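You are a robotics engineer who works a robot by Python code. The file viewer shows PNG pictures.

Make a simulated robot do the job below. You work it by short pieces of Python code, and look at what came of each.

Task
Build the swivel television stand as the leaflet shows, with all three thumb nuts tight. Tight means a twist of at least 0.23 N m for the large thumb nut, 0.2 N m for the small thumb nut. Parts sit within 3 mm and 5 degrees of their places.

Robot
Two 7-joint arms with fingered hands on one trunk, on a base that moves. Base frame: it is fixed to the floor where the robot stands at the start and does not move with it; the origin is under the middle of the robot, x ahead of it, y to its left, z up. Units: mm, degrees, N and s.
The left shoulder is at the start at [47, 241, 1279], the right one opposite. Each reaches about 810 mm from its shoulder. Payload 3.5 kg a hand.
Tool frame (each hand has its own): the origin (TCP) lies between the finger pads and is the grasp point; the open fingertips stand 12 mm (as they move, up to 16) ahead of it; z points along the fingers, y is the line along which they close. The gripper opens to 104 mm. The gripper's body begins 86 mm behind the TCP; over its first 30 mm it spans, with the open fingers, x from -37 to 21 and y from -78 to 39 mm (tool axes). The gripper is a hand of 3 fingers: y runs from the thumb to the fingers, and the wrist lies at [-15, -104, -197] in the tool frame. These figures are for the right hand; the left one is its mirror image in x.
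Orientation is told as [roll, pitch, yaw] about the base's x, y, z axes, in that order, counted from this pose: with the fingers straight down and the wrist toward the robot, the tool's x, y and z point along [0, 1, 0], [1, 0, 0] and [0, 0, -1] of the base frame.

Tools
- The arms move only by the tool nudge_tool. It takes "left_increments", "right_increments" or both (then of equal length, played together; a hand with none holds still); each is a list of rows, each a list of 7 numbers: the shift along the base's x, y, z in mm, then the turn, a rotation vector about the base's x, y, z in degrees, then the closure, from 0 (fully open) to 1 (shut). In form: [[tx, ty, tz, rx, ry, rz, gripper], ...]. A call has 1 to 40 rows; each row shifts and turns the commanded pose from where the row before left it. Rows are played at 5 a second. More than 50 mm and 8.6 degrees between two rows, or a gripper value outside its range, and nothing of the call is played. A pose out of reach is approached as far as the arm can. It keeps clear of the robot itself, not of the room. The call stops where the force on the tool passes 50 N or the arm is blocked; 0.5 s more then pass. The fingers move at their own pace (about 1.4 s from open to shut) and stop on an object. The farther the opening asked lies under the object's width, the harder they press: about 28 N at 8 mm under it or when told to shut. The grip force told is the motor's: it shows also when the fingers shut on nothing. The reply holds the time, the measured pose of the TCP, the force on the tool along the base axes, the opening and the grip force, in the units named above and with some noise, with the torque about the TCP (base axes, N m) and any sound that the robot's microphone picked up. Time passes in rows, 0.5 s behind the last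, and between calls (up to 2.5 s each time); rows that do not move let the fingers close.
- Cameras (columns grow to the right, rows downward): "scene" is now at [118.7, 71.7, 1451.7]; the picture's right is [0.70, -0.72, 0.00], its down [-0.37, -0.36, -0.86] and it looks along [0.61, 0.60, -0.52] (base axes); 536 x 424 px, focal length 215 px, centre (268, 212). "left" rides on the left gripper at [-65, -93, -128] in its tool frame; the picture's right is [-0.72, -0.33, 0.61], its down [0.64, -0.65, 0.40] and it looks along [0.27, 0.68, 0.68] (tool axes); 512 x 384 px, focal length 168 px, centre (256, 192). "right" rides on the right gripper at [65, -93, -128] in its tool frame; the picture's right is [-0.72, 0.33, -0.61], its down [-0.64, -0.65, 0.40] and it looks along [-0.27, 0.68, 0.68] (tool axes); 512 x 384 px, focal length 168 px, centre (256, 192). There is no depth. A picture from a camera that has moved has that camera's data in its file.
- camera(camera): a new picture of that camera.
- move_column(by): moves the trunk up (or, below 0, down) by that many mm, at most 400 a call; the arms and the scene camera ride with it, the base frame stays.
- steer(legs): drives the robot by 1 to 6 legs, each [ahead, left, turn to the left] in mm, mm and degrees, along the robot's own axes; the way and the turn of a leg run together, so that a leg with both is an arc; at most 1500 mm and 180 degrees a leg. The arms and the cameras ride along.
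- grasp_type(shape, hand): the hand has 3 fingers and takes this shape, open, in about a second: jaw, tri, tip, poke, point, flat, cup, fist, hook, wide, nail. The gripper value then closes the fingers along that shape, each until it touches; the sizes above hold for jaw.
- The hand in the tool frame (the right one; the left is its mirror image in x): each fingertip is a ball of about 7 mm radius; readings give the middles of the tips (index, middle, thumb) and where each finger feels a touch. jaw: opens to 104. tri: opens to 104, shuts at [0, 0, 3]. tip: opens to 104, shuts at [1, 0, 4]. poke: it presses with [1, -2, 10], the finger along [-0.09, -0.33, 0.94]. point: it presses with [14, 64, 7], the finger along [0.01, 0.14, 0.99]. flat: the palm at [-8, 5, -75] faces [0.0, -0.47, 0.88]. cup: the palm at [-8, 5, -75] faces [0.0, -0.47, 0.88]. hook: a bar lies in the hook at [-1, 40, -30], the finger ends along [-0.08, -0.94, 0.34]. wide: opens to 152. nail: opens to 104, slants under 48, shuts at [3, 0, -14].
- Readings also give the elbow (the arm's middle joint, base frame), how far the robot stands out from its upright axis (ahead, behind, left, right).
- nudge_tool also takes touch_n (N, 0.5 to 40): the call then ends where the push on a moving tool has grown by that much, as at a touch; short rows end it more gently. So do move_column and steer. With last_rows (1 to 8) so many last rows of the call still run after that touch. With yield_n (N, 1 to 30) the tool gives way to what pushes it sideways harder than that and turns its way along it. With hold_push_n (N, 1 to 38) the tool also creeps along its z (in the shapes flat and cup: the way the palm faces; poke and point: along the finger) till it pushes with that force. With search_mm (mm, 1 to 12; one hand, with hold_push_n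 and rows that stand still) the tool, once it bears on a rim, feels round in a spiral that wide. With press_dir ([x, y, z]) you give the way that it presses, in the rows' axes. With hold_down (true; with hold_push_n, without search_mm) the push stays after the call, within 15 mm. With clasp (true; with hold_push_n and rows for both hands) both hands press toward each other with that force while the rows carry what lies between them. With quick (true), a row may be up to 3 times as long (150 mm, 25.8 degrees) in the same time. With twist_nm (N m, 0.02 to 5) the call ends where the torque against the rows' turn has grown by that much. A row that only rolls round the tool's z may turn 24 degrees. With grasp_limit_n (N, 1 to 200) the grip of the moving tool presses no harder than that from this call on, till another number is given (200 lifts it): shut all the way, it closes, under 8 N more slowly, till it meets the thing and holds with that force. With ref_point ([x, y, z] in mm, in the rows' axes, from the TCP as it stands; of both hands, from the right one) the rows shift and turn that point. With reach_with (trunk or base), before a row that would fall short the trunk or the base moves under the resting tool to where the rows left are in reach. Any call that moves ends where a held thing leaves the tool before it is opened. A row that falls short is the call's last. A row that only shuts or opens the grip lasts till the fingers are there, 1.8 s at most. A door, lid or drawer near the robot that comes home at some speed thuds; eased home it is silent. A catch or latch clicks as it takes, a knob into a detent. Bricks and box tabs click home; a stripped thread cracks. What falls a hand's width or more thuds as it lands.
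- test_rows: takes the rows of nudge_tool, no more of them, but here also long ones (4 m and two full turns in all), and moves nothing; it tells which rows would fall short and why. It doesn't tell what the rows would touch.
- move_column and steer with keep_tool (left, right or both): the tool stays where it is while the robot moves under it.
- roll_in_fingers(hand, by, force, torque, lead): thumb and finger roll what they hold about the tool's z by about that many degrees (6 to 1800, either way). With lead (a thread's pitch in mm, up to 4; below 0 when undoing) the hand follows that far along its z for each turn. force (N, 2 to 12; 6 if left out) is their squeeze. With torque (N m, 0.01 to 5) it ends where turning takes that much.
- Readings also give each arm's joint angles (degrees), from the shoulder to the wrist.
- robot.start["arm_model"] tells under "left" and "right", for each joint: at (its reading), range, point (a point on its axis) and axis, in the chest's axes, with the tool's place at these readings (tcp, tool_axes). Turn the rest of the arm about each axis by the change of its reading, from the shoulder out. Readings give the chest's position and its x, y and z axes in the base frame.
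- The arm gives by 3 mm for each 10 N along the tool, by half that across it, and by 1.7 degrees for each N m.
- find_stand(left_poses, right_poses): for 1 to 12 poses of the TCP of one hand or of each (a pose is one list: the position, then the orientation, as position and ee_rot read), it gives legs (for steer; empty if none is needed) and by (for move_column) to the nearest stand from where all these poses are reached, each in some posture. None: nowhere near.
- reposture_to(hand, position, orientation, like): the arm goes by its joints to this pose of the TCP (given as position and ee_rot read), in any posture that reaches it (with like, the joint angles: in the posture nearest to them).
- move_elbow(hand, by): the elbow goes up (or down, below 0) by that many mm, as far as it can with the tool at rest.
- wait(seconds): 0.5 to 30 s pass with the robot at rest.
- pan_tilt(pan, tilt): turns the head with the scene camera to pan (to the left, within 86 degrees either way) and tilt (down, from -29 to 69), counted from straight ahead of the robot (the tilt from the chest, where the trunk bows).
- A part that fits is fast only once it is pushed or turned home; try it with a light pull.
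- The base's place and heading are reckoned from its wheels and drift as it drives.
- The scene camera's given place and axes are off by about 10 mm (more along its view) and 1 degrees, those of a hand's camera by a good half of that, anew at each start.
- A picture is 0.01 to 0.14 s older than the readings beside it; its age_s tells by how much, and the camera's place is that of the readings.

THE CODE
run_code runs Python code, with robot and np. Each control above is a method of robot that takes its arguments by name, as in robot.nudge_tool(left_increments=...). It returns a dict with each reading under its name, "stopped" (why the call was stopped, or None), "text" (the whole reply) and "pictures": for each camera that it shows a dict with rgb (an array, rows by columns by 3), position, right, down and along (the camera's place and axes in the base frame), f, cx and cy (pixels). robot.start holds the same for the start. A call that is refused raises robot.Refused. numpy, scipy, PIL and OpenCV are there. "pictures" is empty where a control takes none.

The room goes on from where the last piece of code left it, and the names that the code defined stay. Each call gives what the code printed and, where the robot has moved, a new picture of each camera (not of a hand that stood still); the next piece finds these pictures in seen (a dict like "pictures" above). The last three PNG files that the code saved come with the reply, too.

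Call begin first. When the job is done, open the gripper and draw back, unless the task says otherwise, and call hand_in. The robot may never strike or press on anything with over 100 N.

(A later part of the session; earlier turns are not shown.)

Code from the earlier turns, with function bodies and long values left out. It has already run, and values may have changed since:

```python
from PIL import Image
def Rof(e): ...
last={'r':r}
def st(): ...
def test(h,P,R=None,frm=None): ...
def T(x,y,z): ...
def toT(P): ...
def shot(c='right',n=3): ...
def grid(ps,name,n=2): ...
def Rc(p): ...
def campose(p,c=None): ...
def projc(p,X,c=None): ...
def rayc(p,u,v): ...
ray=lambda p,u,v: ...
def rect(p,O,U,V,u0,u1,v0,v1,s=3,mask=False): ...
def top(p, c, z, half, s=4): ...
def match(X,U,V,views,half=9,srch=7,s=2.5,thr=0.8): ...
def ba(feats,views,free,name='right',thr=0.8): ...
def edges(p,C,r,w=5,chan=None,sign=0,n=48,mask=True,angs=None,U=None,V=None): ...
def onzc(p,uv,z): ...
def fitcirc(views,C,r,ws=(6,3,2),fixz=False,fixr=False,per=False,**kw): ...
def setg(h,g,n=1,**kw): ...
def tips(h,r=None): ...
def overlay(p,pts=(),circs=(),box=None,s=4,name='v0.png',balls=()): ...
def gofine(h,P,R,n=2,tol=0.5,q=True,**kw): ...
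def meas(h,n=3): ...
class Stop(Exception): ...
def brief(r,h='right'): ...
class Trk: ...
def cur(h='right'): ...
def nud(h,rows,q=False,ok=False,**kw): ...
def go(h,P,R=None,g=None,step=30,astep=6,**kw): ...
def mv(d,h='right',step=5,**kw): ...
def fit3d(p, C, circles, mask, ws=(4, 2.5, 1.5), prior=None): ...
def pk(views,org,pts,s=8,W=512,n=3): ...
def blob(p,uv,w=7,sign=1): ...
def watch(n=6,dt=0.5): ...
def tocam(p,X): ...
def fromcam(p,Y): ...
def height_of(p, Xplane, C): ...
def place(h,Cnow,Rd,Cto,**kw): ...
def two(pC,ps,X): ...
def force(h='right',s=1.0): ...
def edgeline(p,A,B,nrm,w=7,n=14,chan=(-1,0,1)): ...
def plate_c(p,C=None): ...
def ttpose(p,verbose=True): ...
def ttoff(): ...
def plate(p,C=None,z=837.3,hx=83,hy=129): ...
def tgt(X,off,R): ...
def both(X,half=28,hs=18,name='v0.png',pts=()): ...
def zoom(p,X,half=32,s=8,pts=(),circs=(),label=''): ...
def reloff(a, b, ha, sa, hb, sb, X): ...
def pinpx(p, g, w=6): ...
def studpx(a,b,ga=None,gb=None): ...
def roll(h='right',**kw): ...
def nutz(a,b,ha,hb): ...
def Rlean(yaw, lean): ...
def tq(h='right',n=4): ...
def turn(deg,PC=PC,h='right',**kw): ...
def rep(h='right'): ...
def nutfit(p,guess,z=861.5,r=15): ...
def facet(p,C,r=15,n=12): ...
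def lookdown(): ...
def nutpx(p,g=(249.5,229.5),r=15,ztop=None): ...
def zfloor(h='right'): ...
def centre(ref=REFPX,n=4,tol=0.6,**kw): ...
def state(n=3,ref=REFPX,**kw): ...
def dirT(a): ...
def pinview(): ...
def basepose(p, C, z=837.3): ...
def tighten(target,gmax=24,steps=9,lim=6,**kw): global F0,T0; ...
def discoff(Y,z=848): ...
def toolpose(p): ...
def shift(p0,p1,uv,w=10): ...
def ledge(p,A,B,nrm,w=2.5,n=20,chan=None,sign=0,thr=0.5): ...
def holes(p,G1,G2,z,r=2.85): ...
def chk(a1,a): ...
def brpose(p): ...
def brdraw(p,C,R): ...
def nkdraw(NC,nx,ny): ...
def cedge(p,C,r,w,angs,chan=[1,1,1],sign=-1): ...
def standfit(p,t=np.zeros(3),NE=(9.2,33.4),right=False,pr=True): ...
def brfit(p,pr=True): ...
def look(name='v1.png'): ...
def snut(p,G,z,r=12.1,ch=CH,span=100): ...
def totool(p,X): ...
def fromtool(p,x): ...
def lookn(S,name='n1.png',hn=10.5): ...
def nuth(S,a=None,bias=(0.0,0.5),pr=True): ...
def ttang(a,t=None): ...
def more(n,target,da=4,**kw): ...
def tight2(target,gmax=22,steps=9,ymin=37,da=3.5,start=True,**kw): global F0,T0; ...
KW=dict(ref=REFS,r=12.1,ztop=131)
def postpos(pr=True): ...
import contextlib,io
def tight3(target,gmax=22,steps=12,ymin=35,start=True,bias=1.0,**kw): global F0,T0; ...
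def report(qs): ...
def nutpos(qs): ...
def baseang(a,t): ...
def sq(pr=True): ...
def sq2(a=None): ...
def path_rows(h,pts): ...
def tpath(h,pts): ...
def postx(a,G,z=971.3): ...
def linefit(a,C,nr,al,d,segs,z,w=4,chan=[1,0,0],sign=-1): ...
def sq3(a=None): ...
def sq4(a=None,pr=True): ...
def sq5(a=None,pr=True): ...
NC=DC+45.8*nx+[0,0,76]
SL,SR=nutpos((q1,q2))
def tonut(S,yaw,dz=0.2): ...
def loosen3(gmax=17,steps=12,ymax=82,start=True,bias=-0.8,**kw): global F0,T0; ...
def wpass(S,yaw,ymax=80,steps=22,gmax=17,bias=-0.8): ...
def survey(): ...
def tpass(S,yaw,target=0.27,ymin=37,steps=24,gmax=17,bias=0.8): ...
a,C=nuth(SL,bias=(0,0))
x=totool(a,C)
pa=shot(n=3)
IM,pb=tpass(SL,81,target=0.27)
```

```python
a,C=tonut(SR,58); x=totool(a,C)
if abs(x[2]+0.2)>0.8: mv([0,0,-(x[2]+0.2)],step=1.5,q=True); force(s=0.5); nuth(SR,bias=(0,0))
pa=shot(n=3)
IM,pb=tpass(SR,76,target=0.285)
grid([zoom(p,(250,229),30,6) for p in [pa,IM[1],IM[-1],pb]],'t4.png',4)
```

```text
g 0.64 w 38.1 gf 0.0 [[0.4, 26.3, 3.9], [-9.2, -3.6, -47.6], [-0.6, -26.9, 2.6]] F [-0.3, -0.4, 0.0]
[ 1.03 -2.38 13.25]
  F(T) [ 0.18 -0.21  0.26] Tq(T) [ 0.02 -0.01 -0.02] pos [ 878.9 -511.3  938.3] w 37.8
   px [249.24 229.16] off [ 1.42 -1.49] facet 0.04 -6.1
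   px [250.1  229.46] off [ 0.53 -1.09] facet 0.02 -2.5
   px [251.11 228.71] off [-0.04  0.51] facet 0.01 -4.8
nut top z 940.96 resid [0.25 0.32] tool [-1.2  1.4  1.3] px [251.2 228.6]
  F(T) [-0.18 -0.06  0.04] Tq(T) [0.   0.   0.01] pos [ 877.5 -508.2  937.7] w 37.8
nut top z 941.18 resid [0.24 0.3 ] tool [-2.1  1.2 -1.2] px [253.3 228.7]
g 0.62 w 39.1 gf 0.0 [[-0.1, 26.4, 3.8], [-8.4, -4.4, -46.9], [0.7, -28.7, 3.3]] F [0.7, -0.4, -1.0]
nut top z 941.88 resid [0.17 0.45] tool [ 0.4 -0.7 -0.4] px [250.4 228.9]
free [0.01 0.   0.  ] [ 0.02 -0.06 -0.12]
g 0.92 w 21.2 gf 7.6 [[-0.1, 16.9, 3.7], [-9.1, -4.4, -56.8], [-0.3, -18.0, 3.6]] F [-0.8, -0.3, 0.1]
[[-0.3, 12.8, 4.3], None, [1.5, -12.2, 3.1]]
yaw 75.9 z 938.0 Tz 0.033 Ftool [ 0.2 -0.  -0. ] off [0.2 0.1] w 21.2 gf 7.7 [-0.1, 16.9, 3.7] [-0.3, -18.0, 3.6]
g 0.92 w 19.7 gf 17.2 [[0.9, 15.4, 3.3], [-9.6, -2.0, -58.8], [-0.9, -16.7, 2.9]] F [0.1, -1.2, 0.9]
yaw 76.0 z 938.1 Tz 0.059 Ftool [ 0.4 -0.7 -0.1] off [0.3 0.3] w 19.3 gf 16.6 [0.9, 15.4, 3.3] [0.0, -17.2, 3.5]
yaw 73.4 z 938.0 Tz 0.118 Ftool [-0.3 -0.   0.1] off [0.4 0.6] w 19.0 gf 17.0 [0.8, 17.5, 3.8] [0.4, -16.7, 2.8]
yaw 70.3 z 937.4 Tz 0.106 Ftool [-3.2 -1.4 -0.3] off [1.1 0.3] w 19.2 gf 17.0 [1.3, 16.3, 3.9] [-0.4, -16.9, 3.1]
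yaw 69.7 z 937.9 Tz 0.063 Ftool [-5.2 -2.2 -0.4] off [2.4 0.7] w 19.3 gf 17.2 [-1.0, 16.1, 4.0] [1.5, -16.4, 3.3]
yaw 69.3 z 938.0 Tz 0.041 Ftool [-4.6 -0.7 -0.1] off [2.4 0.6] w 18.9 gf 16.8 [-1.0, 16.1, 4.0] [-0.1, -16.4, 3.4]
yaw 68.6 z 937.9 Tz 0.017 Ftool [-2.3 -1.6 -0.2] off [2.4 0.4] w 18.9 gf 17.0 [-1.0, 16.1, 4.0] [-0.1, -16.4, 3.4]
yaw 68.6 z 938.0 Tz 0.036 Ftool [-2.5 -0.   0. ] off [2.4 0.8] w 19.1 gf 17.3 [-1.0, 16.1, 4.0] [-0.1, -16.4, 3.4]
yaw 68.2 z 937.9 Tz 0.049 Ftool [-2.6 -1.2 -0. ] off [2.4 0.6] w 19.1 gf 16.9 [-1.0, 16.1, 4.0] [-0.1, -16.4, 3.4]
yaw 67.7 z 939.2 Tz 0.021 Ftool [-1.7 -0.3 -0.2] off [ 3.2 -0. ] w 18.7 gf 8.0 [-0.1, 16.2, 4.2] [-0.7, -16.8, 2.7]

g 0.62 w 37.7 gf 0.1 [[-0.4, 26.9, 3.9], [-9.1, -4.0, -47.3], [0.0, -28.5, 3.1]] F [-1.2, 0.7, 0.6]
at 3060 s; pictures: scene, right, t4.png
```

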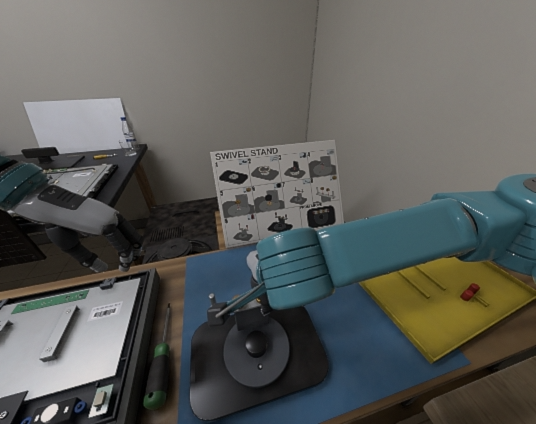

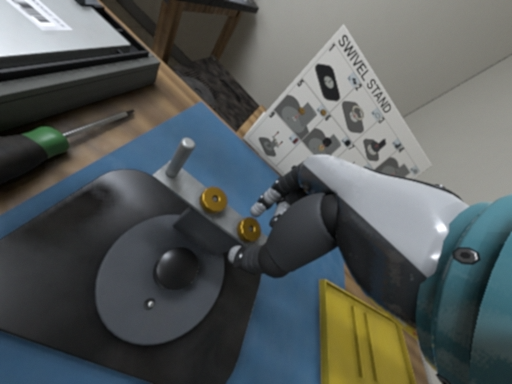

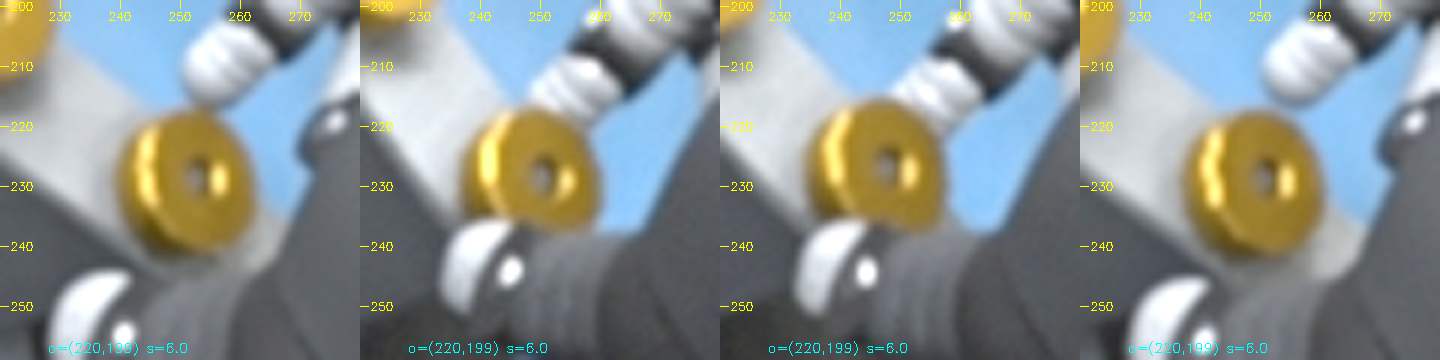

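```python
pa=shot(n=3)
IM,pb=tpass(SR,83,target=0.285)
grid([zoom(p,(250,229),30,6) for p in [pa,IM[1],IM[-1],pb]],'t5.png',4)
```

```text
g 0.62 w 37.7 gf 0.1 [[-0.4, 26.9, 3.9], [-9.1, -4.0, -47.3], [0.0, -28.5, 3.1]] F [0.5, 0.6, -0.1]
nut top z 942.06 resid [0.17 0.7 ] tool [-0.3 -0.5 -0.5] px [251.  229.1]
free [ 0.01 -0.01 -0.  ] [ 0.04  0.01 -0.  ]
g 0.92 w 21.2 gf 8.0 [[-0.2, 16.6, 4.0], [-9.1, -4.2, -55.2], [0.1, -17.2, 3.4]] F [-0.1, -0.5, -0.5]
[[-0.5, 12.4, 4.3], None, [1.4, -12.1, 3.3]]
yaw 82.7 z 937.9 Tz -0.020 Ftool [-0.2 -0.7 -0. ] off [-0.3  0.6] w 21.2 gf 8.2 [-0.2, 16.6, 4.0] [-0.7, -17.9, 2.8]
g 0.92 w 19.2 gf 16.5 [[0.0, 16.4, 2.5], [-8.7, -2.0, -57.9], [-0.3, -17.1, 3.3]] F [0.5, -1.3, 0.0]
yaw 82.7 z 938.0 Tz 0.031 Ftool [-0.1 -1.2  0.3] off [-0.5  0.7] w 19.2 gf 17.0 [0.0, 16.4, 2.5] [-0.3, -17.1, 3.3]
yaw 80.2 z 937.6 Tz 0.102 Ftool [ 0.1 -0.6 -0. ] off [-0.6  1.1] w 18.8 gf 16.8 [0.2, 16.0, 4.1] [-0.6, -16.6, 3.0]
yaw 77.4 z 937.5 Tz 0.150 Ftool [ 1.3 -2.  -0. ] off [-0.2  0. ] w 18.8 gf 16.6 [0.2, 16.0, 4.1] [-0.6, -16.6, 3.0]
yaw 75.2 z 937.1 Tz 0.184 Ftool [ 0.  -0.9  0. ] off [-0.5  0.7] w 19.1 gf 16.9 [0.2, 16.0, 4.1] [-0.2, -17.3, 1.8]
yaw 73.5 z 937.7 Tz 0.172 Ftool [-0.9 -0.6  0.1] off [0.2 0.3] w 17.6 gf 16.8 [1.1, 16.1, 3.5] [0.5, -17.4, 2.3]
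yaw 71.2 z 937.8 Tz 0.196 Ftool [-2.3 -1.6 -0. ] off [0.2 0.2] w 17.5 gf 17.4 [1.1, 16.1, 3.5] [0.5, -17.4, 2.3]
yaw 71.4 z 937.0 Tz 0.190 Ftool [-0.8 -0.7  0.4] off [0.2 0.1] w 18.2 gf 17.2 [-0.4, 15.9, 4.5] [0.5, -17.4, 2.3]
yaw 69.2 z 937.0 Tz 0.170 Ftool [ 0.1 -0.3  0.1] off [0.2 0.1] w 18.5 gf 16.6 [-0.4, 15.9, 4.5] [0.5, -17.4, 2.3]
yaw 67.3 z 936.9 Tz 0.182 Ftool [ 2.5  0.8 -0. ] off [0.  0.1] w 17.7 gf 17.3 [-0.4, 15.9, 4.5] [0.7, -16.8, 2.9]
yaw 65.0 z 936.9 Tz 0.220 Ftool [ 2.9  0.8 -0. ] off [-0.1 -0.1] w 17.7 gf 17.0 [-0.4, 15.9, 4.5] [0.7, -16.8, 2.9]
yaw 63.7 z 937.9 Tz 0.213 Ftool [ 1.2 -0.   0.8] off [-0.4 -0.4] w 17.5 gf 17.5 [-0.4, 15.9, 4.5] [-1.4, -17.3, 3.5]
yaw 62.4 z 937.7 Tz 0.188 Ftool [-0.4 -0.4  1.5] off [-0.  -0.1] w 18.3 gf 16.6 [-0.4, 15.9, 4.5] [0.1, -16.8, 3.4]
yaw 60.5 z 937.7 Tz 0.190 Ftool [ 0.1 -0.5  1.3] off [-0.  -0.1] w 18.4 gf 17.3 [-0.4, 15.9, 4.5] [0.1, -16.8, 3.4]
yaw 59.3 z 937.7 Tz 0.218 Ftool [ 0.3 -0.8  1.2] off [-0.1 -0.3] w 18.5 gf 17.2 [-0.4, 15.9, 4.5] [0.1, -16.8, 3.4]
yaw 58.0 z 937.7 Tz 0.219 Ftool [2.4 0.2 1.2] off [-0.1 -0.3] w 18.5 gf 17.6 [-0.4, 15.9, 4.5] [-1.0, -17.6, 2.7]
yaw 56.5 z 937.8 Tz 0.208 Ftool [ 0.2 -0.4 -0.2] off [-0.5 -0.3] w 18.4 gf 17.2 [-0.4, 15.9, 4.5] [-1.0, -17.6, 2.7]
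yaw 55.5 z 937.5 Tz 0.233 Ftool [0.  2.1 0. ] off [-0.5  0.6] w 18.4 gf 17.0 [-0.4, 15.9, 4.5] [0.7, -16.8, 2.8]
yaw 54.1 z 937.7 Tz 0.250 Ftool [0.5 0.3 0. ] off [-0.2 -0. ] w 18.4 gf 17.2 [-0.4, 15.9, 4.5] [0.7, -16.8, 2.8]
yaw 52.7 z 937.8 Tz 0.238 Ftool [-0.2 -0.2  0.1] off [-0.3 -0.2] w 18.4 gf 16.7 [-0.4, 15.9, 4.5] [0.7, -16.8, 2.8]
yaw 51.4 z 937.4 Tz 0.222 Ftool [-0.3  0.  -0. ] off [-0.4  0.3] w 18.4 gf 17.2 [-0.4, 15.9, 4.5] [0.7, -16.8, 2.8]
yaw 49.9 z 937.9 Tz 0.220 Ftool [-0.1 -0.1  0. ] off [-0.3 -0.5] w 17.8 gf 16.9 [-0.4, 15.9, 4.5] [0.7, -16.8, 2.8]
yaw 49.0 z 937.7 Tz 0.224 Ftool [-0.1  0.  -0.1] off [-0.4 -0.3] w 17.8 gf 16.9 [-0.4, 15.9, 4.5] [0.7, -16.8, 2.8]
yaw 47.5 z 937.6 Tz 0.246 Ftool [-0.   0.3  0. ] off [-0.5 -0.2] w 17.9 gf 17.0 [-0.4, 15.9, 4.5] [0.7, -16.8, 2.8]
yaw 46.4 z 937.6 Tz 0.258 Ftool [-0.1  0.1 -0.2] off [-0.6 -0.2] w 17.9 gf 17.2 [-0.4, 15.9, 4.5] [0.7, -16.8, 2.8]
yaw 45.0 z 937.4 Tz 0.240 Ftool [0.4 0.1 0.1] off [-0.7  0.2] w 18.8 gf 17.2 [-0.4, 15.9, 4.5] [0.7, -16.8, 2.8]

g 0.62 w 39.8 gf 0.0 [[-0.5, 26.9, 4.5], [-8.0, -2.9, -46.1], [-0.5, -28.8, 2.4]] F [-0.6, -0.6, 0.1]
at 3152 s; pictures: scene, t5.png
```

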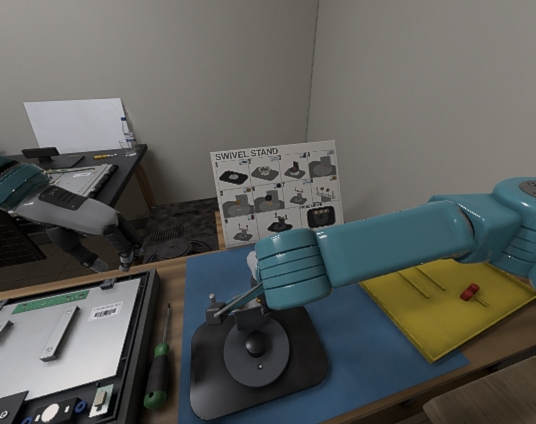

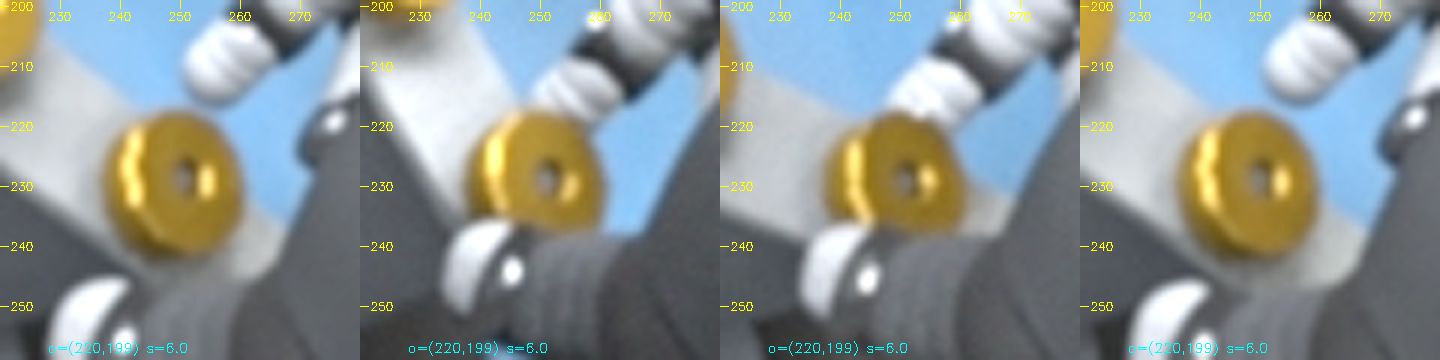

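```python
pa=shot(n=3)
IM,pb=tpass(SR,83,target=0.285,steps=24,ymin=58)
grid([zoom(p,(250,229),30,6) for p in [pa,IM[1],IM[-1],pb]],'t6.png',4)
```

```text
g 0.62 w 39.8 gf 0.1 [[-0.5, 26.9, 4.5], [-8.0, -2.9, -46.1], [-0.5, -28.8, 2.4]] F [-1.2, 0.5, -1.5]
nut top z 942.44 resid [0.16 0.63] tool [-0.1 -0.2 -0.2] px [250.8 228.9]
free [ 0.   -0.01  0.01] [ 0.12  0.05 -0.13]
g 0.92 w 21.6 gf 8.4 [[0.1, 16.2, 3.9], [-8.4, -2.4, -56.6], [0.0, -18.0, 2.4]] F [0.5, 0.2, -0.6]
[[0.8, 11.8, 3.7], None, [-0.1, -12.8, 2.4]]
yaw 82.5 z 939.4 Tz -0.034 Ftool [-1.1  0.5 -0. ] off [ 0.8 -0.6] w 21.6 gf 7.6 [0.1, 16.2, 3.9] [0.0, -18.0, 2.4]
g 0.92 w 20.1 gf 17.4 [[0.5, 16.6, 3.9], [-7.5, -2.0, -57.9], [0.0, -18.0, 2.4]] F [3.2, 0.0, -0.4]
yaw 82.4 z 938.6 Tz -0.069 Ftool [-2.4  0.4 -0.2] off [ 1.1 -0.6] w 20.3 gf 16.8 [0.0, 16.3, 3.8] [0.0, -18.0, 2.4]
yaw 82.0 z 938.3 Tz -0.074 Ftool [-2.  -2.2 -0.3] off [ 1.2 -1. ] w 19.7 gf 16.8 [0.5, 16.2, 4.1] [0.2, -18.1, 3.5]
yaw 78.9 z 938.3 Tz -0.032 Ftool [-0.1 -0.  -0.3] off [ 1.3 -0.9] w 19.7 gf 17.0 [0.5, 16.2, 4.1] [1.1, -18.5, 3.1]
yaw 76.3 z 938.3 Tz -0.006 Ftool [-0.6  2.  -0.2] off [ 1.  -0.6] w 19.7 gf 17.0 [0.5, 16.2, 4.1] [0.6, -17.2, 2.1]
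yaw 73.2 z 938.3 Tz 0.032 Ftool [-0.3  0.2  0. ] off [ 0.9 -0.9] w 19.7 gf 17.0 [0.7, 14.6, 4.3] [1.4, -17.2, 1.8]
yaw 70.1 z 938.2 Tz 0.083 Ftool [-0.2  0.3 -0.2] off [ 0.9 -1.1] w 19.7 gf 17.1 [0.7, 14.6, 4.3] [0.5, -17.0, 2.9]
yaw 67.3 z 938.3 Tz 0.075 Ftool [ 0.3  0.2 -0.1] off [ 1.2 -1.1] w 19.7 gf 17.6 [0.7, 14.6, 4.3] [0.5, -17.0, 2.9]
yaw 64.3 z 938.2 Tz 0.099 Ftool [ 0.3 -0.1  0. ] off [ 1.  -1.3] w 19.6 gf 16.9 [-0.2, 15.0, 3.8] [0.5, -17.0, 2.9]
yaw 61.6 z 937.9 Tz 0.129 Ftool [ 0.4  0.2 -2.1] off [ 0.7 -0.9] w 19.4 gf 17.0 [-0.2, 15.0, 3.8] [-0.2, -16.7, 1.9]
yaw 59.2 z 937.8 Tz 0.117 Ftool [ 0.1  0.2 -2.4] off [ 0.5 -0.6] w 19.2 gf 16.6 [0.0, 15.5, 3.8] [-0.2, -16.7, 1.9]

g 0.62 w 40.4 gf 0.1 [[0.5, 26.6, 4.2], [-9.0, -3.2, -46.9], [-0.3, -28.2, 2.9]] F [-0.2, 0.0, 0.2]
at 3198 s; pictures: scene, t6.png
```

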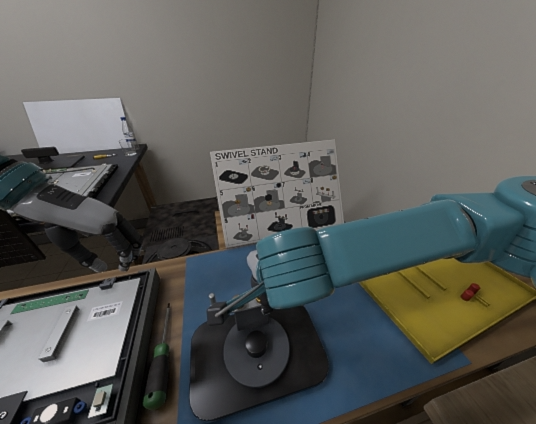

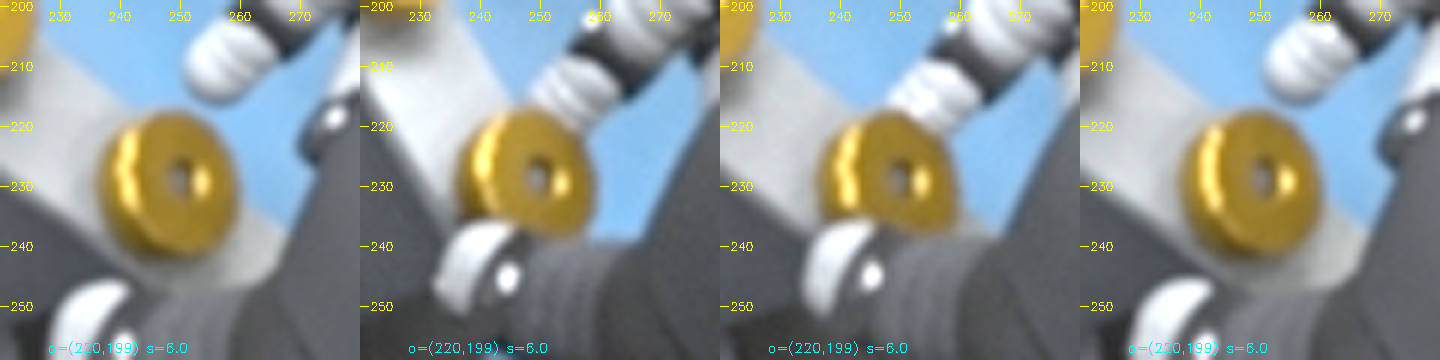

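```python
pa=shot(n=3)
IM,pb=tpass(SR,76,target=0.285,steps=22,ymin=45)
grid([zoom(p,(250,229),30,6) for p in [pa,IM[1],IM[-1],pb]],'t7.png',4)
```

```text
g 0.62 w 40.4 gf 0.1 [[0.5, 26.6, 4.2], [-9.0, -3.2, -46.9], [-0.3, -28.2, 2.9]] F [-0.9, 0.2, 0.2]
nut top z 941.79 resid [0.18 0.48] tool [-0.  -0.2 -0.3] px [250.8 228.8]
free [0.01 0.01 0.01] [0.02 0.01 0.  ]
g 0.92 w 20.8 gf 7.8 [[0.2, 15.8, 3.9], [-8.8, -3.0, -54.4], [-0.2, -17.8, 4.0]] F [-0.2, 1.6, 0.6]
[[1.0, 11.9, 4.0], None, [-1.5, -13.4, 3.9]]
yaw 75.6 z 937.6 Tz -0.035 Ftool [-0.9  1.2 -0.3] off [0.1 0.2] w 20.8 gf 7.5 [0.2, 15.8, 3.9] [-0.2, -17.8, 4.0]
g 0.92 w 19.7 gf 17.3 [[0.7, 16.2, 4.1], [-9.0, -1.6, -58.7], [0.5, -17.8, 3.0]] F [2.1, 0.0, 0.5]
yaw 75.5 z 937.5 Tz -0.097 Ftool [-1.9  0.3 -0. ] off [0.4 0.7] w 19.7 gf 16.9 [0.7, 16.2, 4.1] [0.5, -17.8, 3.0]
yaw 72.9 z 937.9 Tz -0.069 Ftool [-0.4  0.2 -0. ] off [ 0.8 -0.1] w 19.4 gf 17.5 [1.3, 15.2, 4.3] [-0.3, -17.1, 2.6]
yaw 70.1 z 937.6 Tz 0.011 Ftool [-0.1  0.1 -0. ] off [ 0.8 -0.2] w 19.1 gf 16.9 [1.6, 15.4, 3.8] [0.1, -17.7, 3.9]
yaw 66.9 z 937.6 Tz 0.089 Ftool [ 0.3  0.4 -0.1] off [ 0.5 -0.4] w 18.1 gf 17.3 [0.2, 15.1, 4.2] [0.1, -17.7, 3.9]
yaw 64.0 z 937.6 Tz 0.101 Ftool [0.1 0.3 0.1] off [ 0.4 -0.5] w 17.7 gf 16.9 [0.2, 15.1, 4.2] [0.1, -17.7, 3.9]
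yaw 61.1 z 937.6 Tz 0.137 Ftool [-0.1 -0.6  0.2] off [ 0.5 -0.3] w 17.8 gf 16.7 [0.2, 15.1, 4.2] [1.3, -16.7, 2.5]
yaw 59.1 z 937.7 Tz 0.143 Ftool [0.2 0.1 0.1] off [ 0.6 -0.4] w 17.4 gf 16.9 [0.2, 15.1, 4.2] [2.1, -16.8, 3.2]
yaw 57.1 z 937.8 Tz 0.159 Ftool [ 0.  -0.  -0.1] off [ 0.3 -0.6] w 17.4 gf 16.9 [0.2, 15.1, 4.2] [1.2, -16.9, 3.0]
yaw 55.2 z 937.7 Tz 0.157 Ftool [-0.1 -0.   0. ] off [ 0.3 -0.4] w 17.4 gf 17.0 [0.2, 15.1, 4.2] [-0.1, -16.4, 2.3]
yaw 53.3 z 937.8 Tz 0.201 Ftool [-0.2 -0.   0. ] off [ 0.5 -0.5] w 17.4 gf 17.1 [0.2, 15.1, 4.2] [-0.1, -16.4, 2.3]
yaw 52.1 z 937.8 Tz 0.237 Ftool [ 0.2  0.7 -0. ] off [ 0.1 -0.5] w 17.6 gf 17.5 [-0.9, 14.7, 3.4] [0.4, -16.9, 2.7]
yaw 50.8 z 937.8 Tz 0.213 Ftool [0.6 0.2 0.2] off [-0.1 -0.4] w 17.0 gf 16.6 [-0.9, 14.7, 3.4] [0.3, -16.8, 2.1]
yaw 49.3 z 937.8 Tz 0.186 Ftool [ 1.1 -0.3  0.2] off [-0.3 -0.6] w 17.0 gf 16.9 [-0.9, 14.7, 3.4] [0.3, -16.8, 2.1]
yaw 47.6 z 937.8 Tz 0.253 Ftool [2.3 0.  0.1] off [-0.1 -0.7] w 17.4 gf 17.4 [-0.9, 14.7, 3.4] [-1.0, -16.9, 2.1]
yaw 46.4 z 937.8 Tz 0.266 Ftool [ 0.8 -0.2 -0.1] off [-0.2 -0.7] w 17.5 gf 17.2 [-0.9, 14.7, 3.4] [-0.5, -18.6, 2.0]
yaw 45.1 z 938.1 Tz 0.261 Ftool [-0. -0. -0.] off [-0.2 -1. ] w 17.5 gf 17.1 [-0.9, 14.7, 3.4] [0.5, -17.5, 2.6]

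g 0.62 w 39.0 gf 0.1 [[0.2, 27.1, 4.0], [-8.9, -3.9, -47.5], [0.1, -27.9, 2.6]] F [0.5, 0.1, -0.6]
at 3262 s; pictures: scene, t7.png
```

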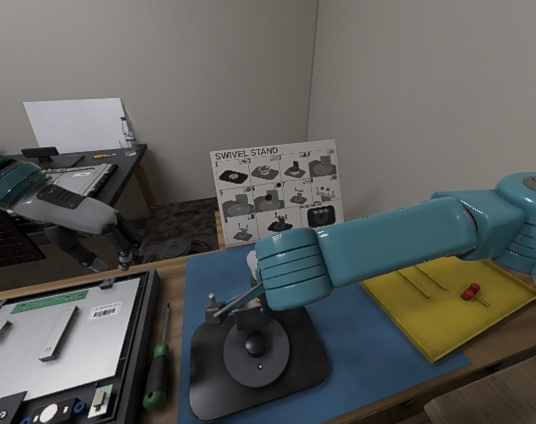

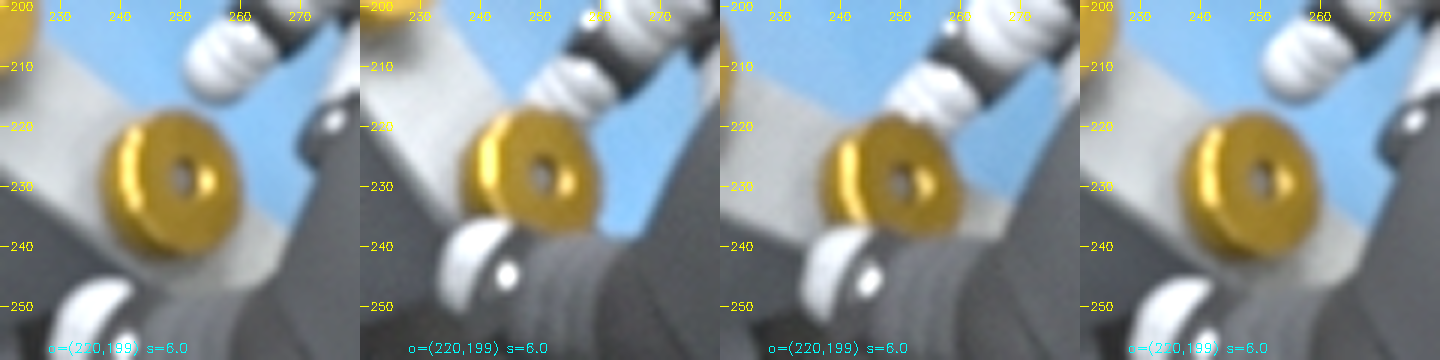

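```python
a,C=tonut(SL,58); x=totool(a,C)
if abs(x[2]+0.2)>0.8: mv([0,0,-(x[2]+0.2)],step=1.5,q=True); force(s=0.5); nuth(SL,bias=(0,0))
pa=shot(n=3)
IM,pb=tpass(SL,66,target=0.275,steps=20,ymin=40)
grid([zoom(p,(250,229),30,6) for p in [pa,IM[1],IM[-1],pb]],'t8.png',4)
```

```text
g 0.64 w 38.7 gf 0.0 [[-0.8, 25.8, 4.0], [-8.9, -3.9, -47.5], [-0.2, -26.1, 3.3]] F [-0.3, 0.5, -0.3]
[ 1.71 -2.45 12.49]
  F(T) [-0.28 -0.07  0.04] Tq(T) [ 0.   -0.04  0.03] pos [ 880.9 -464.1  940.4] w 38.4
   px [250.23 229.49] off [ 0.39 -1.  ] facet 0.02 -8.9
   px [250.12 229.44] off [ 0.52 -1.05] facet 0.02 -7.0
   px [251.15 229.58] off [-0.46 -0.34] facet 0.03 -10.7
nut top z 940.23 resid [-0.28 -0.34] tool [-1.7  0.8  1.5] px [251.2 229.4]
  F(T) [-0.06  0.05 -0.07] Tq(T) [-0.02 -0.01  0.04] pos [ 880.6 -463.3  938.8] w 38.4
nut top z 940.20 resid [-0.39 -0.48] tool [-1.7 -0.2 -0. ] px [251.9 229.8]
g 0.62 w 39.5 gf 0.0 [[0.4, 26.9, 4.2], [-8.9, -3.9, -47.5], [-0.3, -28.5, 2.4]] F [-0.4, 0.1, -0.8]
nut top z 940.66 resid [-0.24 -0.41] tool [-0.6  0.2 -0. ] px [251.2 228.9]
free [-0.01 -0.01 -0.01] [-0.11  0.01 -0.08]
g 0.92 w 19.7 gf 8.1 [[-0.2, 16.1, 4.1], [-7.9, -3.8, -56.1], [0.0, -17.2, 2.3]] F [0.8, 2.3, 0.9]
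[[0.7, 11.0, 4.4], None, [0.7, -12.0, 2.2]]
yaw 65.9 z 937.2 Tz 0.023 Ftool [-0.1  2.3 -0.4] off [-0.9  0.3] w 19.7 gf 8.1 [-0.2, 16.1, 4.1] [0.0, -17.2, 2.3]
g 0.92 w 18.5 gf 17.2 [[3.5, 14.9, 4.0], [-8.3, -2.9, -58.1], [0.0, -17.2, 2.3]] F [2.7, 0.6, 0.7]
yaw 65.8 z 938.7 Tz -0.034 Ftool [-2.7  1.  -0.6] off [0.  0.3] w 18.3 gf 17.2 [3.5, 14.9, 4.0] [0.0, -17.2, 2.3]
yaw 65.9 z 937.5 Tz 0.026 Ftool [-2.6  2.4 -0.4] off [1.1 0.3] w 18.4 gf 17.4 [3.5, 14.9, 4.0] [1.6, -16.9, 2.1]
yaw 65.5 z 937.6 Tz 0.064 Ftool [-2.2  2.5 -0.2] off [1.2 0.3] w 18.4 gf 17.0 [3.5, 14.9, 4.0] [1.6, -16.9, 2.1]
yaw 64.7 z 938.9 Tz 0.089 Ftool [-2.2  3.1 -0.2] off [1.5 0. ] w 18.5 gf 17.6 [3.2, 15.1, 4.5] [2.5, -17.1, 2.3]
yaw 64.5 z 938.9 Tz 0.102 Ftool [-3.6  1.4 -0.6] off [ 1.2 -0.1] w 18.4 gf 17.2 [3.2, 15.1, 4.5] [2.6, -16.9, 2.8]
yaw 64.1 z 939.1 Tz 0.107 Ftool [-3.5  2.  -0.1] off [ 1.3 -0.2] w 18.4 gf 17.1 [3.2, 15.1, 4.5] [2.6, -16.9, 2.8]
yaw 63.7 z 939.0 Tz 0.104 Ftool [-1.5  0.8  0.1] off [ 1.5 -0.1] w 18.4 gf 16.9 [3.2, 15.1, 4.5] [2.6, -16.9, 2.8]
yaw 61.0 z 938.9 Tz 0.151 Ftool [-0.7 -0.1 -0. ] off [ 1.6 -0.2] w 18.6 gf 16.7 [4.1, 14.9, 4.0] [3.5, -17.4, 2.4]
yaw 58.8 z 938.5 Tz 0.196 Ftool [-0.1  0.5  0. ] off [ 1.9 -0.6] w 18.4 gf 16.8 [4.1, 14.9, 4.0] [3.5, -17.4, 2.4]
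yaw 57.8 z 938.4 Tz 0.221 Ftool [-0.2  0.2  0.2] off [ 1.8 -0.5] w 18.4 gf 17.1 [4.1, 14.9, 4.0] [2.8, -16.9, 2.4]
yaw 56.6 z 938.4 Tz 0.230 Ftool [-1.1 -0.1  0.1] off [ 1.8 -0.4] w 18.4 gf 17.1 [4.1, 14.9, 4.0] [1.9, -16.8, 3.1]
yaw 55.0 z 938.5 Tz 0.253 Ftool [-0.2  0.5  0. ] off [ 1.7 -0.5] w 18.3 gf 16.9 [4.1, 14.9, 4.0] [2.6, -17.4, 2.8]
yaw 53.8 z 938.5 Tz 0.263 Ftool [ 0.   0.1 -0.2] off [ 1.7 -0.6] w 18.3 gf 16.9 [4.1, 14.9, 4.0] [2.6, -17.4, 2.8]
yaw 52.8 z 938.5 Tz 0.280 Ftool [-0.  -0.5  0.3] off [ 1.5 -0.7] w 18.3 gf 17.0 [4.1, 14.9, 4.0] [1.3, -17.8, 3.2]

g 0.62 w 40.8 gf 0.1 [[0.3, 27.5, 4.5], [-8.2, -3.4, -48.1], [0.5, -28.2, 2.5]] F [-0.7, 0.6, 0.4]
at 3329 s; pictures: scene, right, t8.png
```

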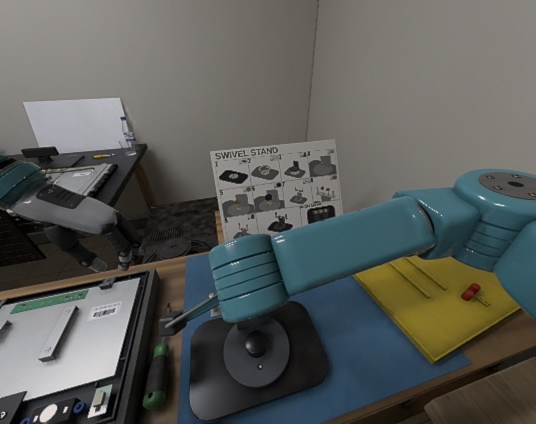

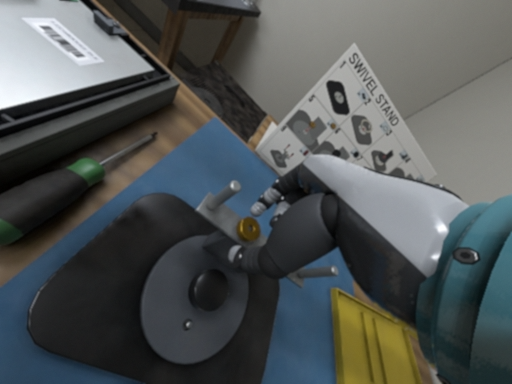

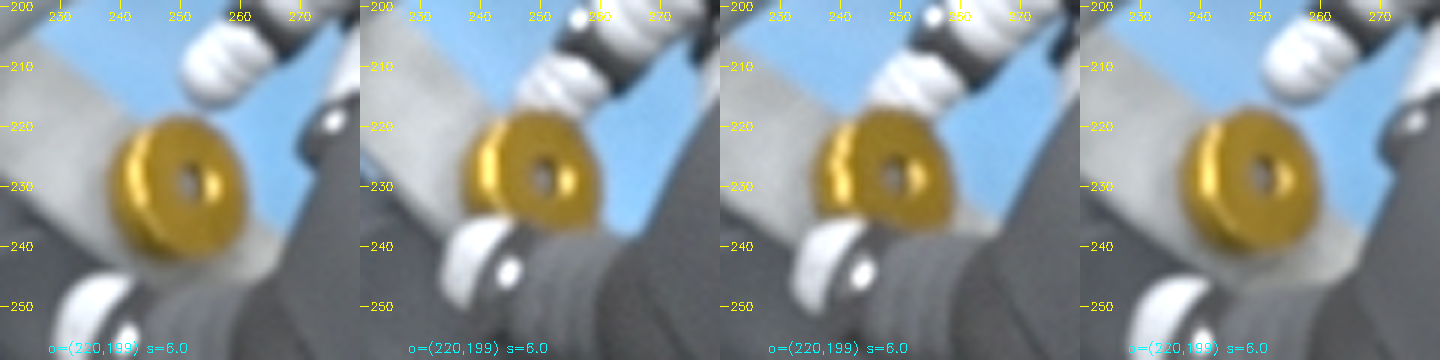

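```python
setg('right',0.64,2,grasp_limit_n=8)
q1,q2=survey()
VV=[q1,q2]
for (x,y,z,yaw) in [(900,-450,1010,58),(860,-500,1010,58),(860,-580,1010,58),(920,-600,1010,58),(930,-640,1010,40)]:
    print(test('right',T(x,y,z),Rof([0,0,yaw])).split('\n')[0])
    go('right',T(x,y,z),Rof([0,0,yaw]),step=15,q=True); robot.wait(seconds=0.5); VV.append(shot(n=4))
bxy=dirT(90-0.8)
ims=[]
for q in VV:
    t=standfit(q,pr=False)
    ims+= [zoom(q,NC+t+s*66*bxy+[0,0,40],25,4) for s in (1,-1)]
grid(ims[0::2]+ims[1::2],'posts.png',7)
```

```text
g 0.64 w 37.2 gf 0.2 [[-0.3, 23.9, 3.1], [-8.2, -3.4, -48.1], [-0.4, -23.5, 2.1]] F [-0.5, 0.1, -0.2]
   front L -13.22 R -11.25 endL 75.87 | bracket -2.43 | turntable -2.02 [-1.3  0.9 -1.9]
   front L -13.57 R -11.25 endL 74.64 | bracket -2.27 | turntable -2.02 [-1.   0.4 -1.4]
stand shift [-1.3   0.88 -1.96] front 10.40 left 33.68 65 15 10
circle [ 797.54 -484.73  846.04] r 5.39 n 48 views 1 mad 0.18
turntable by hole -2.01 (r 36.2) by bracket edge -1.57 stand [-1.3  0.9 -2. ]
base [ 838.56 -486.29] heading(T) -1.73 81
  nut-model [-0.04  0.13] (0.065, -10.8)
  nut-model [0.06 0.26] (0.036, -10.1)
  nuts dir -3.443573069689222 45.96681726982815
stand shift [-1.04  0.42 -1.38] front 10.03 left 34.50 33 15 10
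circle [ 797.66 -485.14  846.62] r 5.44 n 42 views 1 mad 0.21
turntable by hole -2.09 (r 36.4) by bracket edge -1.46 stand [-1.   0.4 -1.4]
base [ 834.24 -486.8 ] heading(T) -1.28 58
  nut-model [0.17 0.38] (0.084, -10.0)
  nut-model [0.37 0.33] (0.095, -6.4)
  nuts dir -3.315651197816379 46.14555120838366
posts [ 883.4 -421.9  974. ] [ 879.5 -555.8  974. ] dir -1.68 mid-NC [0.65 0.7 ] len 133.9
posts [ 883.7 -422.5  974. ] [ 879.1 -555.6  974. ] dir -1.99 mid-NC [0.66 0.5 ] len 133.2
every row is in reach
every row is in reach
every row is in reach
every row is in reach
every row is in reach
at 3345 s; pictures: scene, right, posts.png
```

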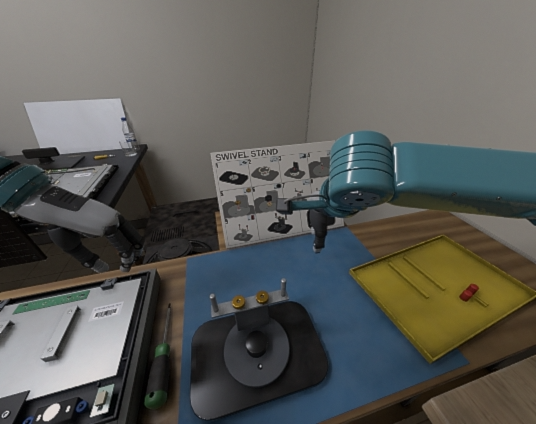

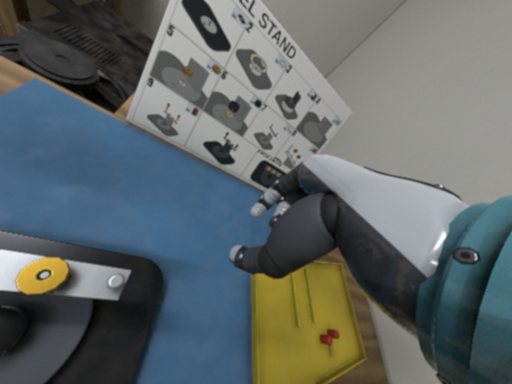

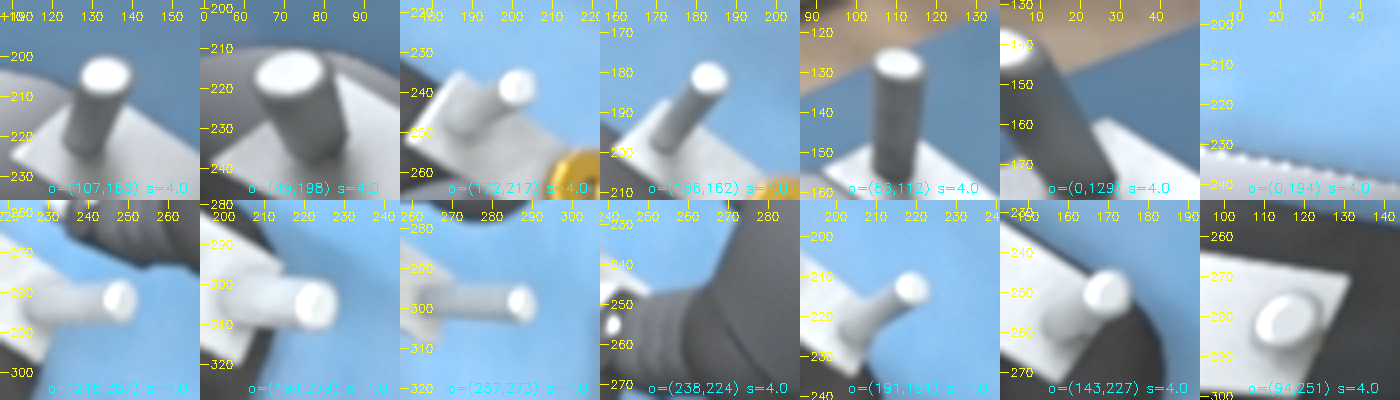

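```python
def tri(rays):
    A=np.zeros((3,3)); b=np.zeros(3)
    for o,d in rays:
        d=d/np.linalg.norm(d); M=np.eye(3)-np.outer(d,d); A+=M; b+=M@o
    X=np.linalg.solve(A,b); return X,[round(float(np.linalg.norm(np.cross(X-o,d/np.linalg.norm(d)))),2) for o,d in rays]
# picks in the 4x crops (x,y), crop origin recomputed
picksL={0:(105,75),1:(289-200,73),2:(517-400,87),3:(709-600,78),4:(899-800,64)}
picksR={0:(119,101),1:(315-200,105),2:(521-400,104),4:(911-800,88),5:(1107-1000,93),6:(1286-1200,120)}
res={}
for nm,pk,s in (('L',picksL,1),('R',picksR,-1)):
    for useT in (0,1):
        rays=[]
        for i,(x,y) in pk.items():
            q=VV[i]; t=standfit(q,pr=False); uv=projc(q,NC+t+s*66*bxy+[0,0,40])
            u0=int(np.clip(round(uv[0])-25,0,512-50)); v0=int(np.clip(round(uv[1])-25,0,384-50))
            px=np.array([u0+x/4-0.5,v0+y/4-0.5]); X=onzc(q,px,970)[0]; o=campose(q)[0]
            if np.linalg.norm(t)>4: t=np.zeros(3)
            rays.append((o-t*useT,X-o))
        X,e=tri(rays); res[nm,useT]=X; print(nm,useT,toT(X).round(1),e)
print(np.linalg.norm(res['L',0]-res['R',0]),np.linalg.norm(res['L',1]-res['R',1]))
Image.fromarray(zoom(VV[-1],(190,125),62,9)).save('leaf9.png')
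import os; print(sorted([f for f in os.listdir('.') if 'leaf' in f.lower() or 'lf' in f.lower()]))
```

```text
L 0 [ 881.8 -420.9  973.7] [0.15, 0.3, 0.3, 1.33, 1.36]
L 1 [ 882.4 -421.7  976. ] [0.46, 0.25, 0.62, 0.57, 0.44]
R 0 [ 877.6 -553.5  973.1] [0.68, 0.33, 0.44, 1.75, 1.23, 1.34]
R 1 [ 878.4 -553.6  975.1] [0.38, 0.48, 0.7, 0.6, 1.06, 2.05]
132.65597785219381 131.93898671600581
['leaf9.png']
at 3345 s; pictures: leaf9.png
```

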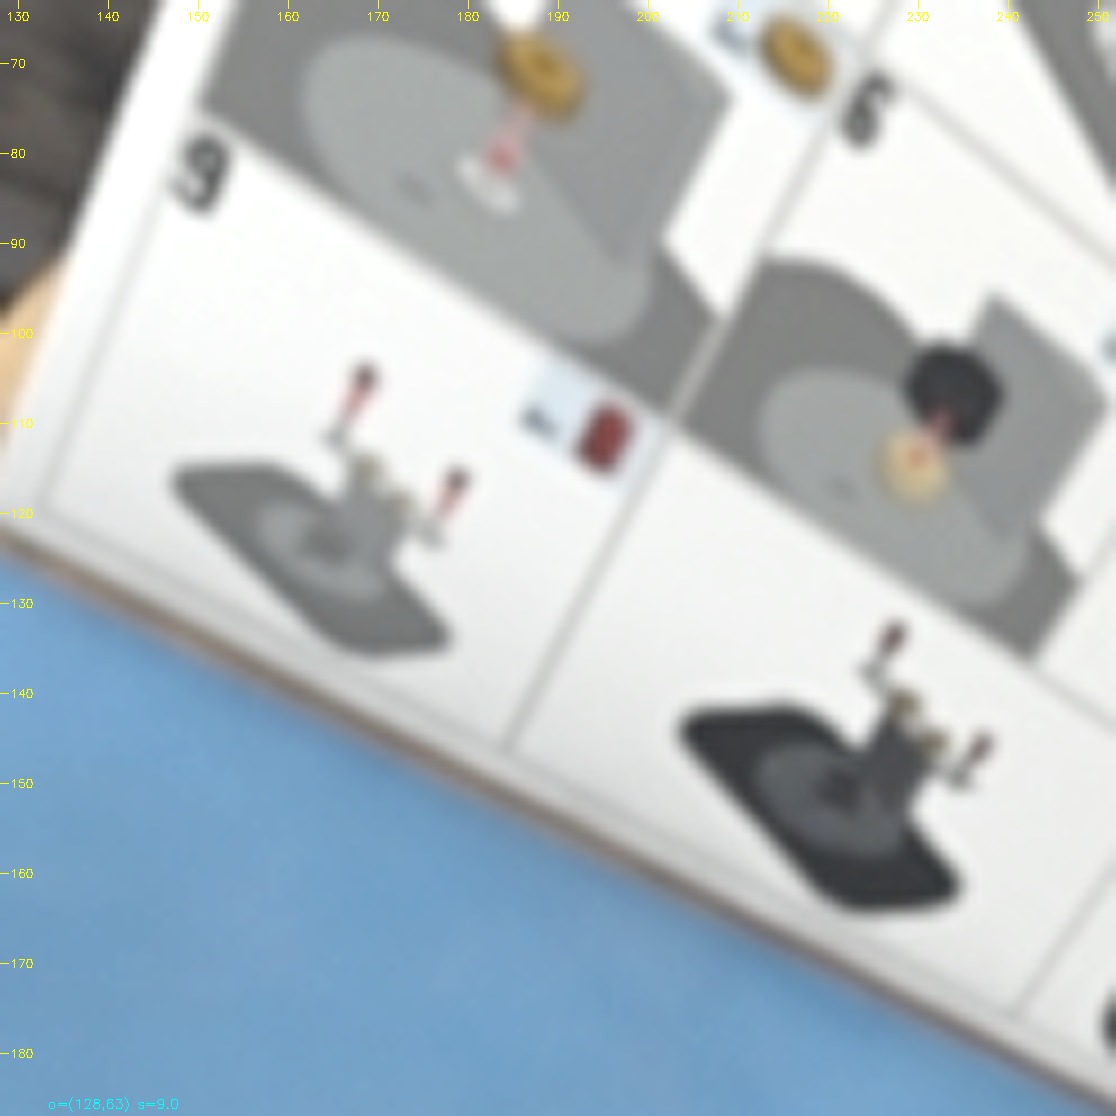

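```python
PLT=T(882.1,-421.3,974); PRT=T(878,-553.5,974)
r=last['r']; print('elbow',toT(r['right_elbow']).round(0),r['right_joint_angles'] if 'right_joint_angles' in r else [k for k in r if 'joint' in k])
for yaw in (20,40,58,75):
    print(yaw,tpath('right',[(T(850,-800,1010),Rof([0,0,yaw])),(T(830,-1020,960),Rof([0,0,yaw])),(T(807,-1006,846),Rof([0,0,yaw]))]))
```

```text
elbow [ 694. -864. 1189.] ['left_joint angles', 'right_joint angles', "right joints allow a turn about the tool's z of"]
20 (13, 'every row is in reach')
40 (13, 'every row is in reach')
58 (13, 'every row is in reach')
75 (14, 'every row is in reach')
at 3345 s; pictures: scene
```

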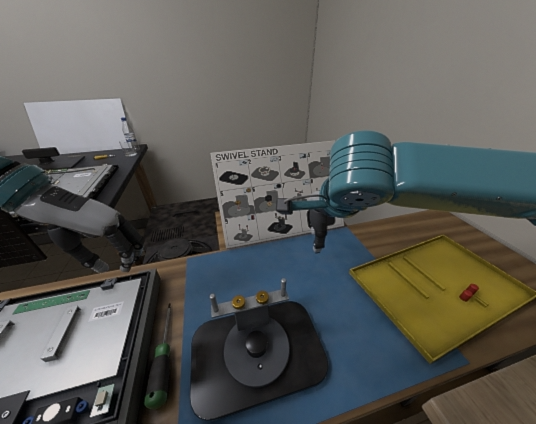

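```python
def el(): 
    r=last['r']; print('   elbow',toT(r['right_elbow']).round(0),'joints',r['right_joint angles'])
go('right',T(850,-800,1010),Rof([0,0,58]),step=30,q=True); el()
CV=[]
for (x,y,z,yaw) in [(840,-950,960,58),(850,-1030,930,58),(870,-1080,920,58),(790,-1010,920,58),(812,-1020,895,58)]:
    go('right',T(x,y,z),Rof([0,0,yaw]),step=20,q=True,touch_n=5); el(); robot.wait(seconds=0.5); CV.append(shot(n=4))
grid([zoom(q,T(812,-1022,842),45,5) for q in CV],'caps1.png',3)
```

```text
elbow [ 514. -967. 1169.] joints [104.9, 70.6, -84.5, 125.3, 71.7, -69.8, 44.9]
   elbow [ 457. -970. 1156.] joints [98.2, 82.1, -87.7, 105.9, 82.1, -54.3, 13.1]
   elbow [ 475. -972. 1148.] joints [93.3, 78.3, -87.1, 85.5, 93.7, -49.9, -7.8]
   elbow [ 517. -966. 1143.] joints [90.8, 70.3, -85.5, 65.1, 103.1, -51.0, -24.0]
   elbow [ 413. -969. 1157.] joints [87.9, 89.8, -85.9, 99.7, 91.8, -45.9, -5.1]
   elbow [ 443. -972. 1145.] joints [85.4, 84.3, -87.0, 92.7, 92.7, -42.5, -7.5]
at 3369 s; pictures: scene, right, caps1.png
```

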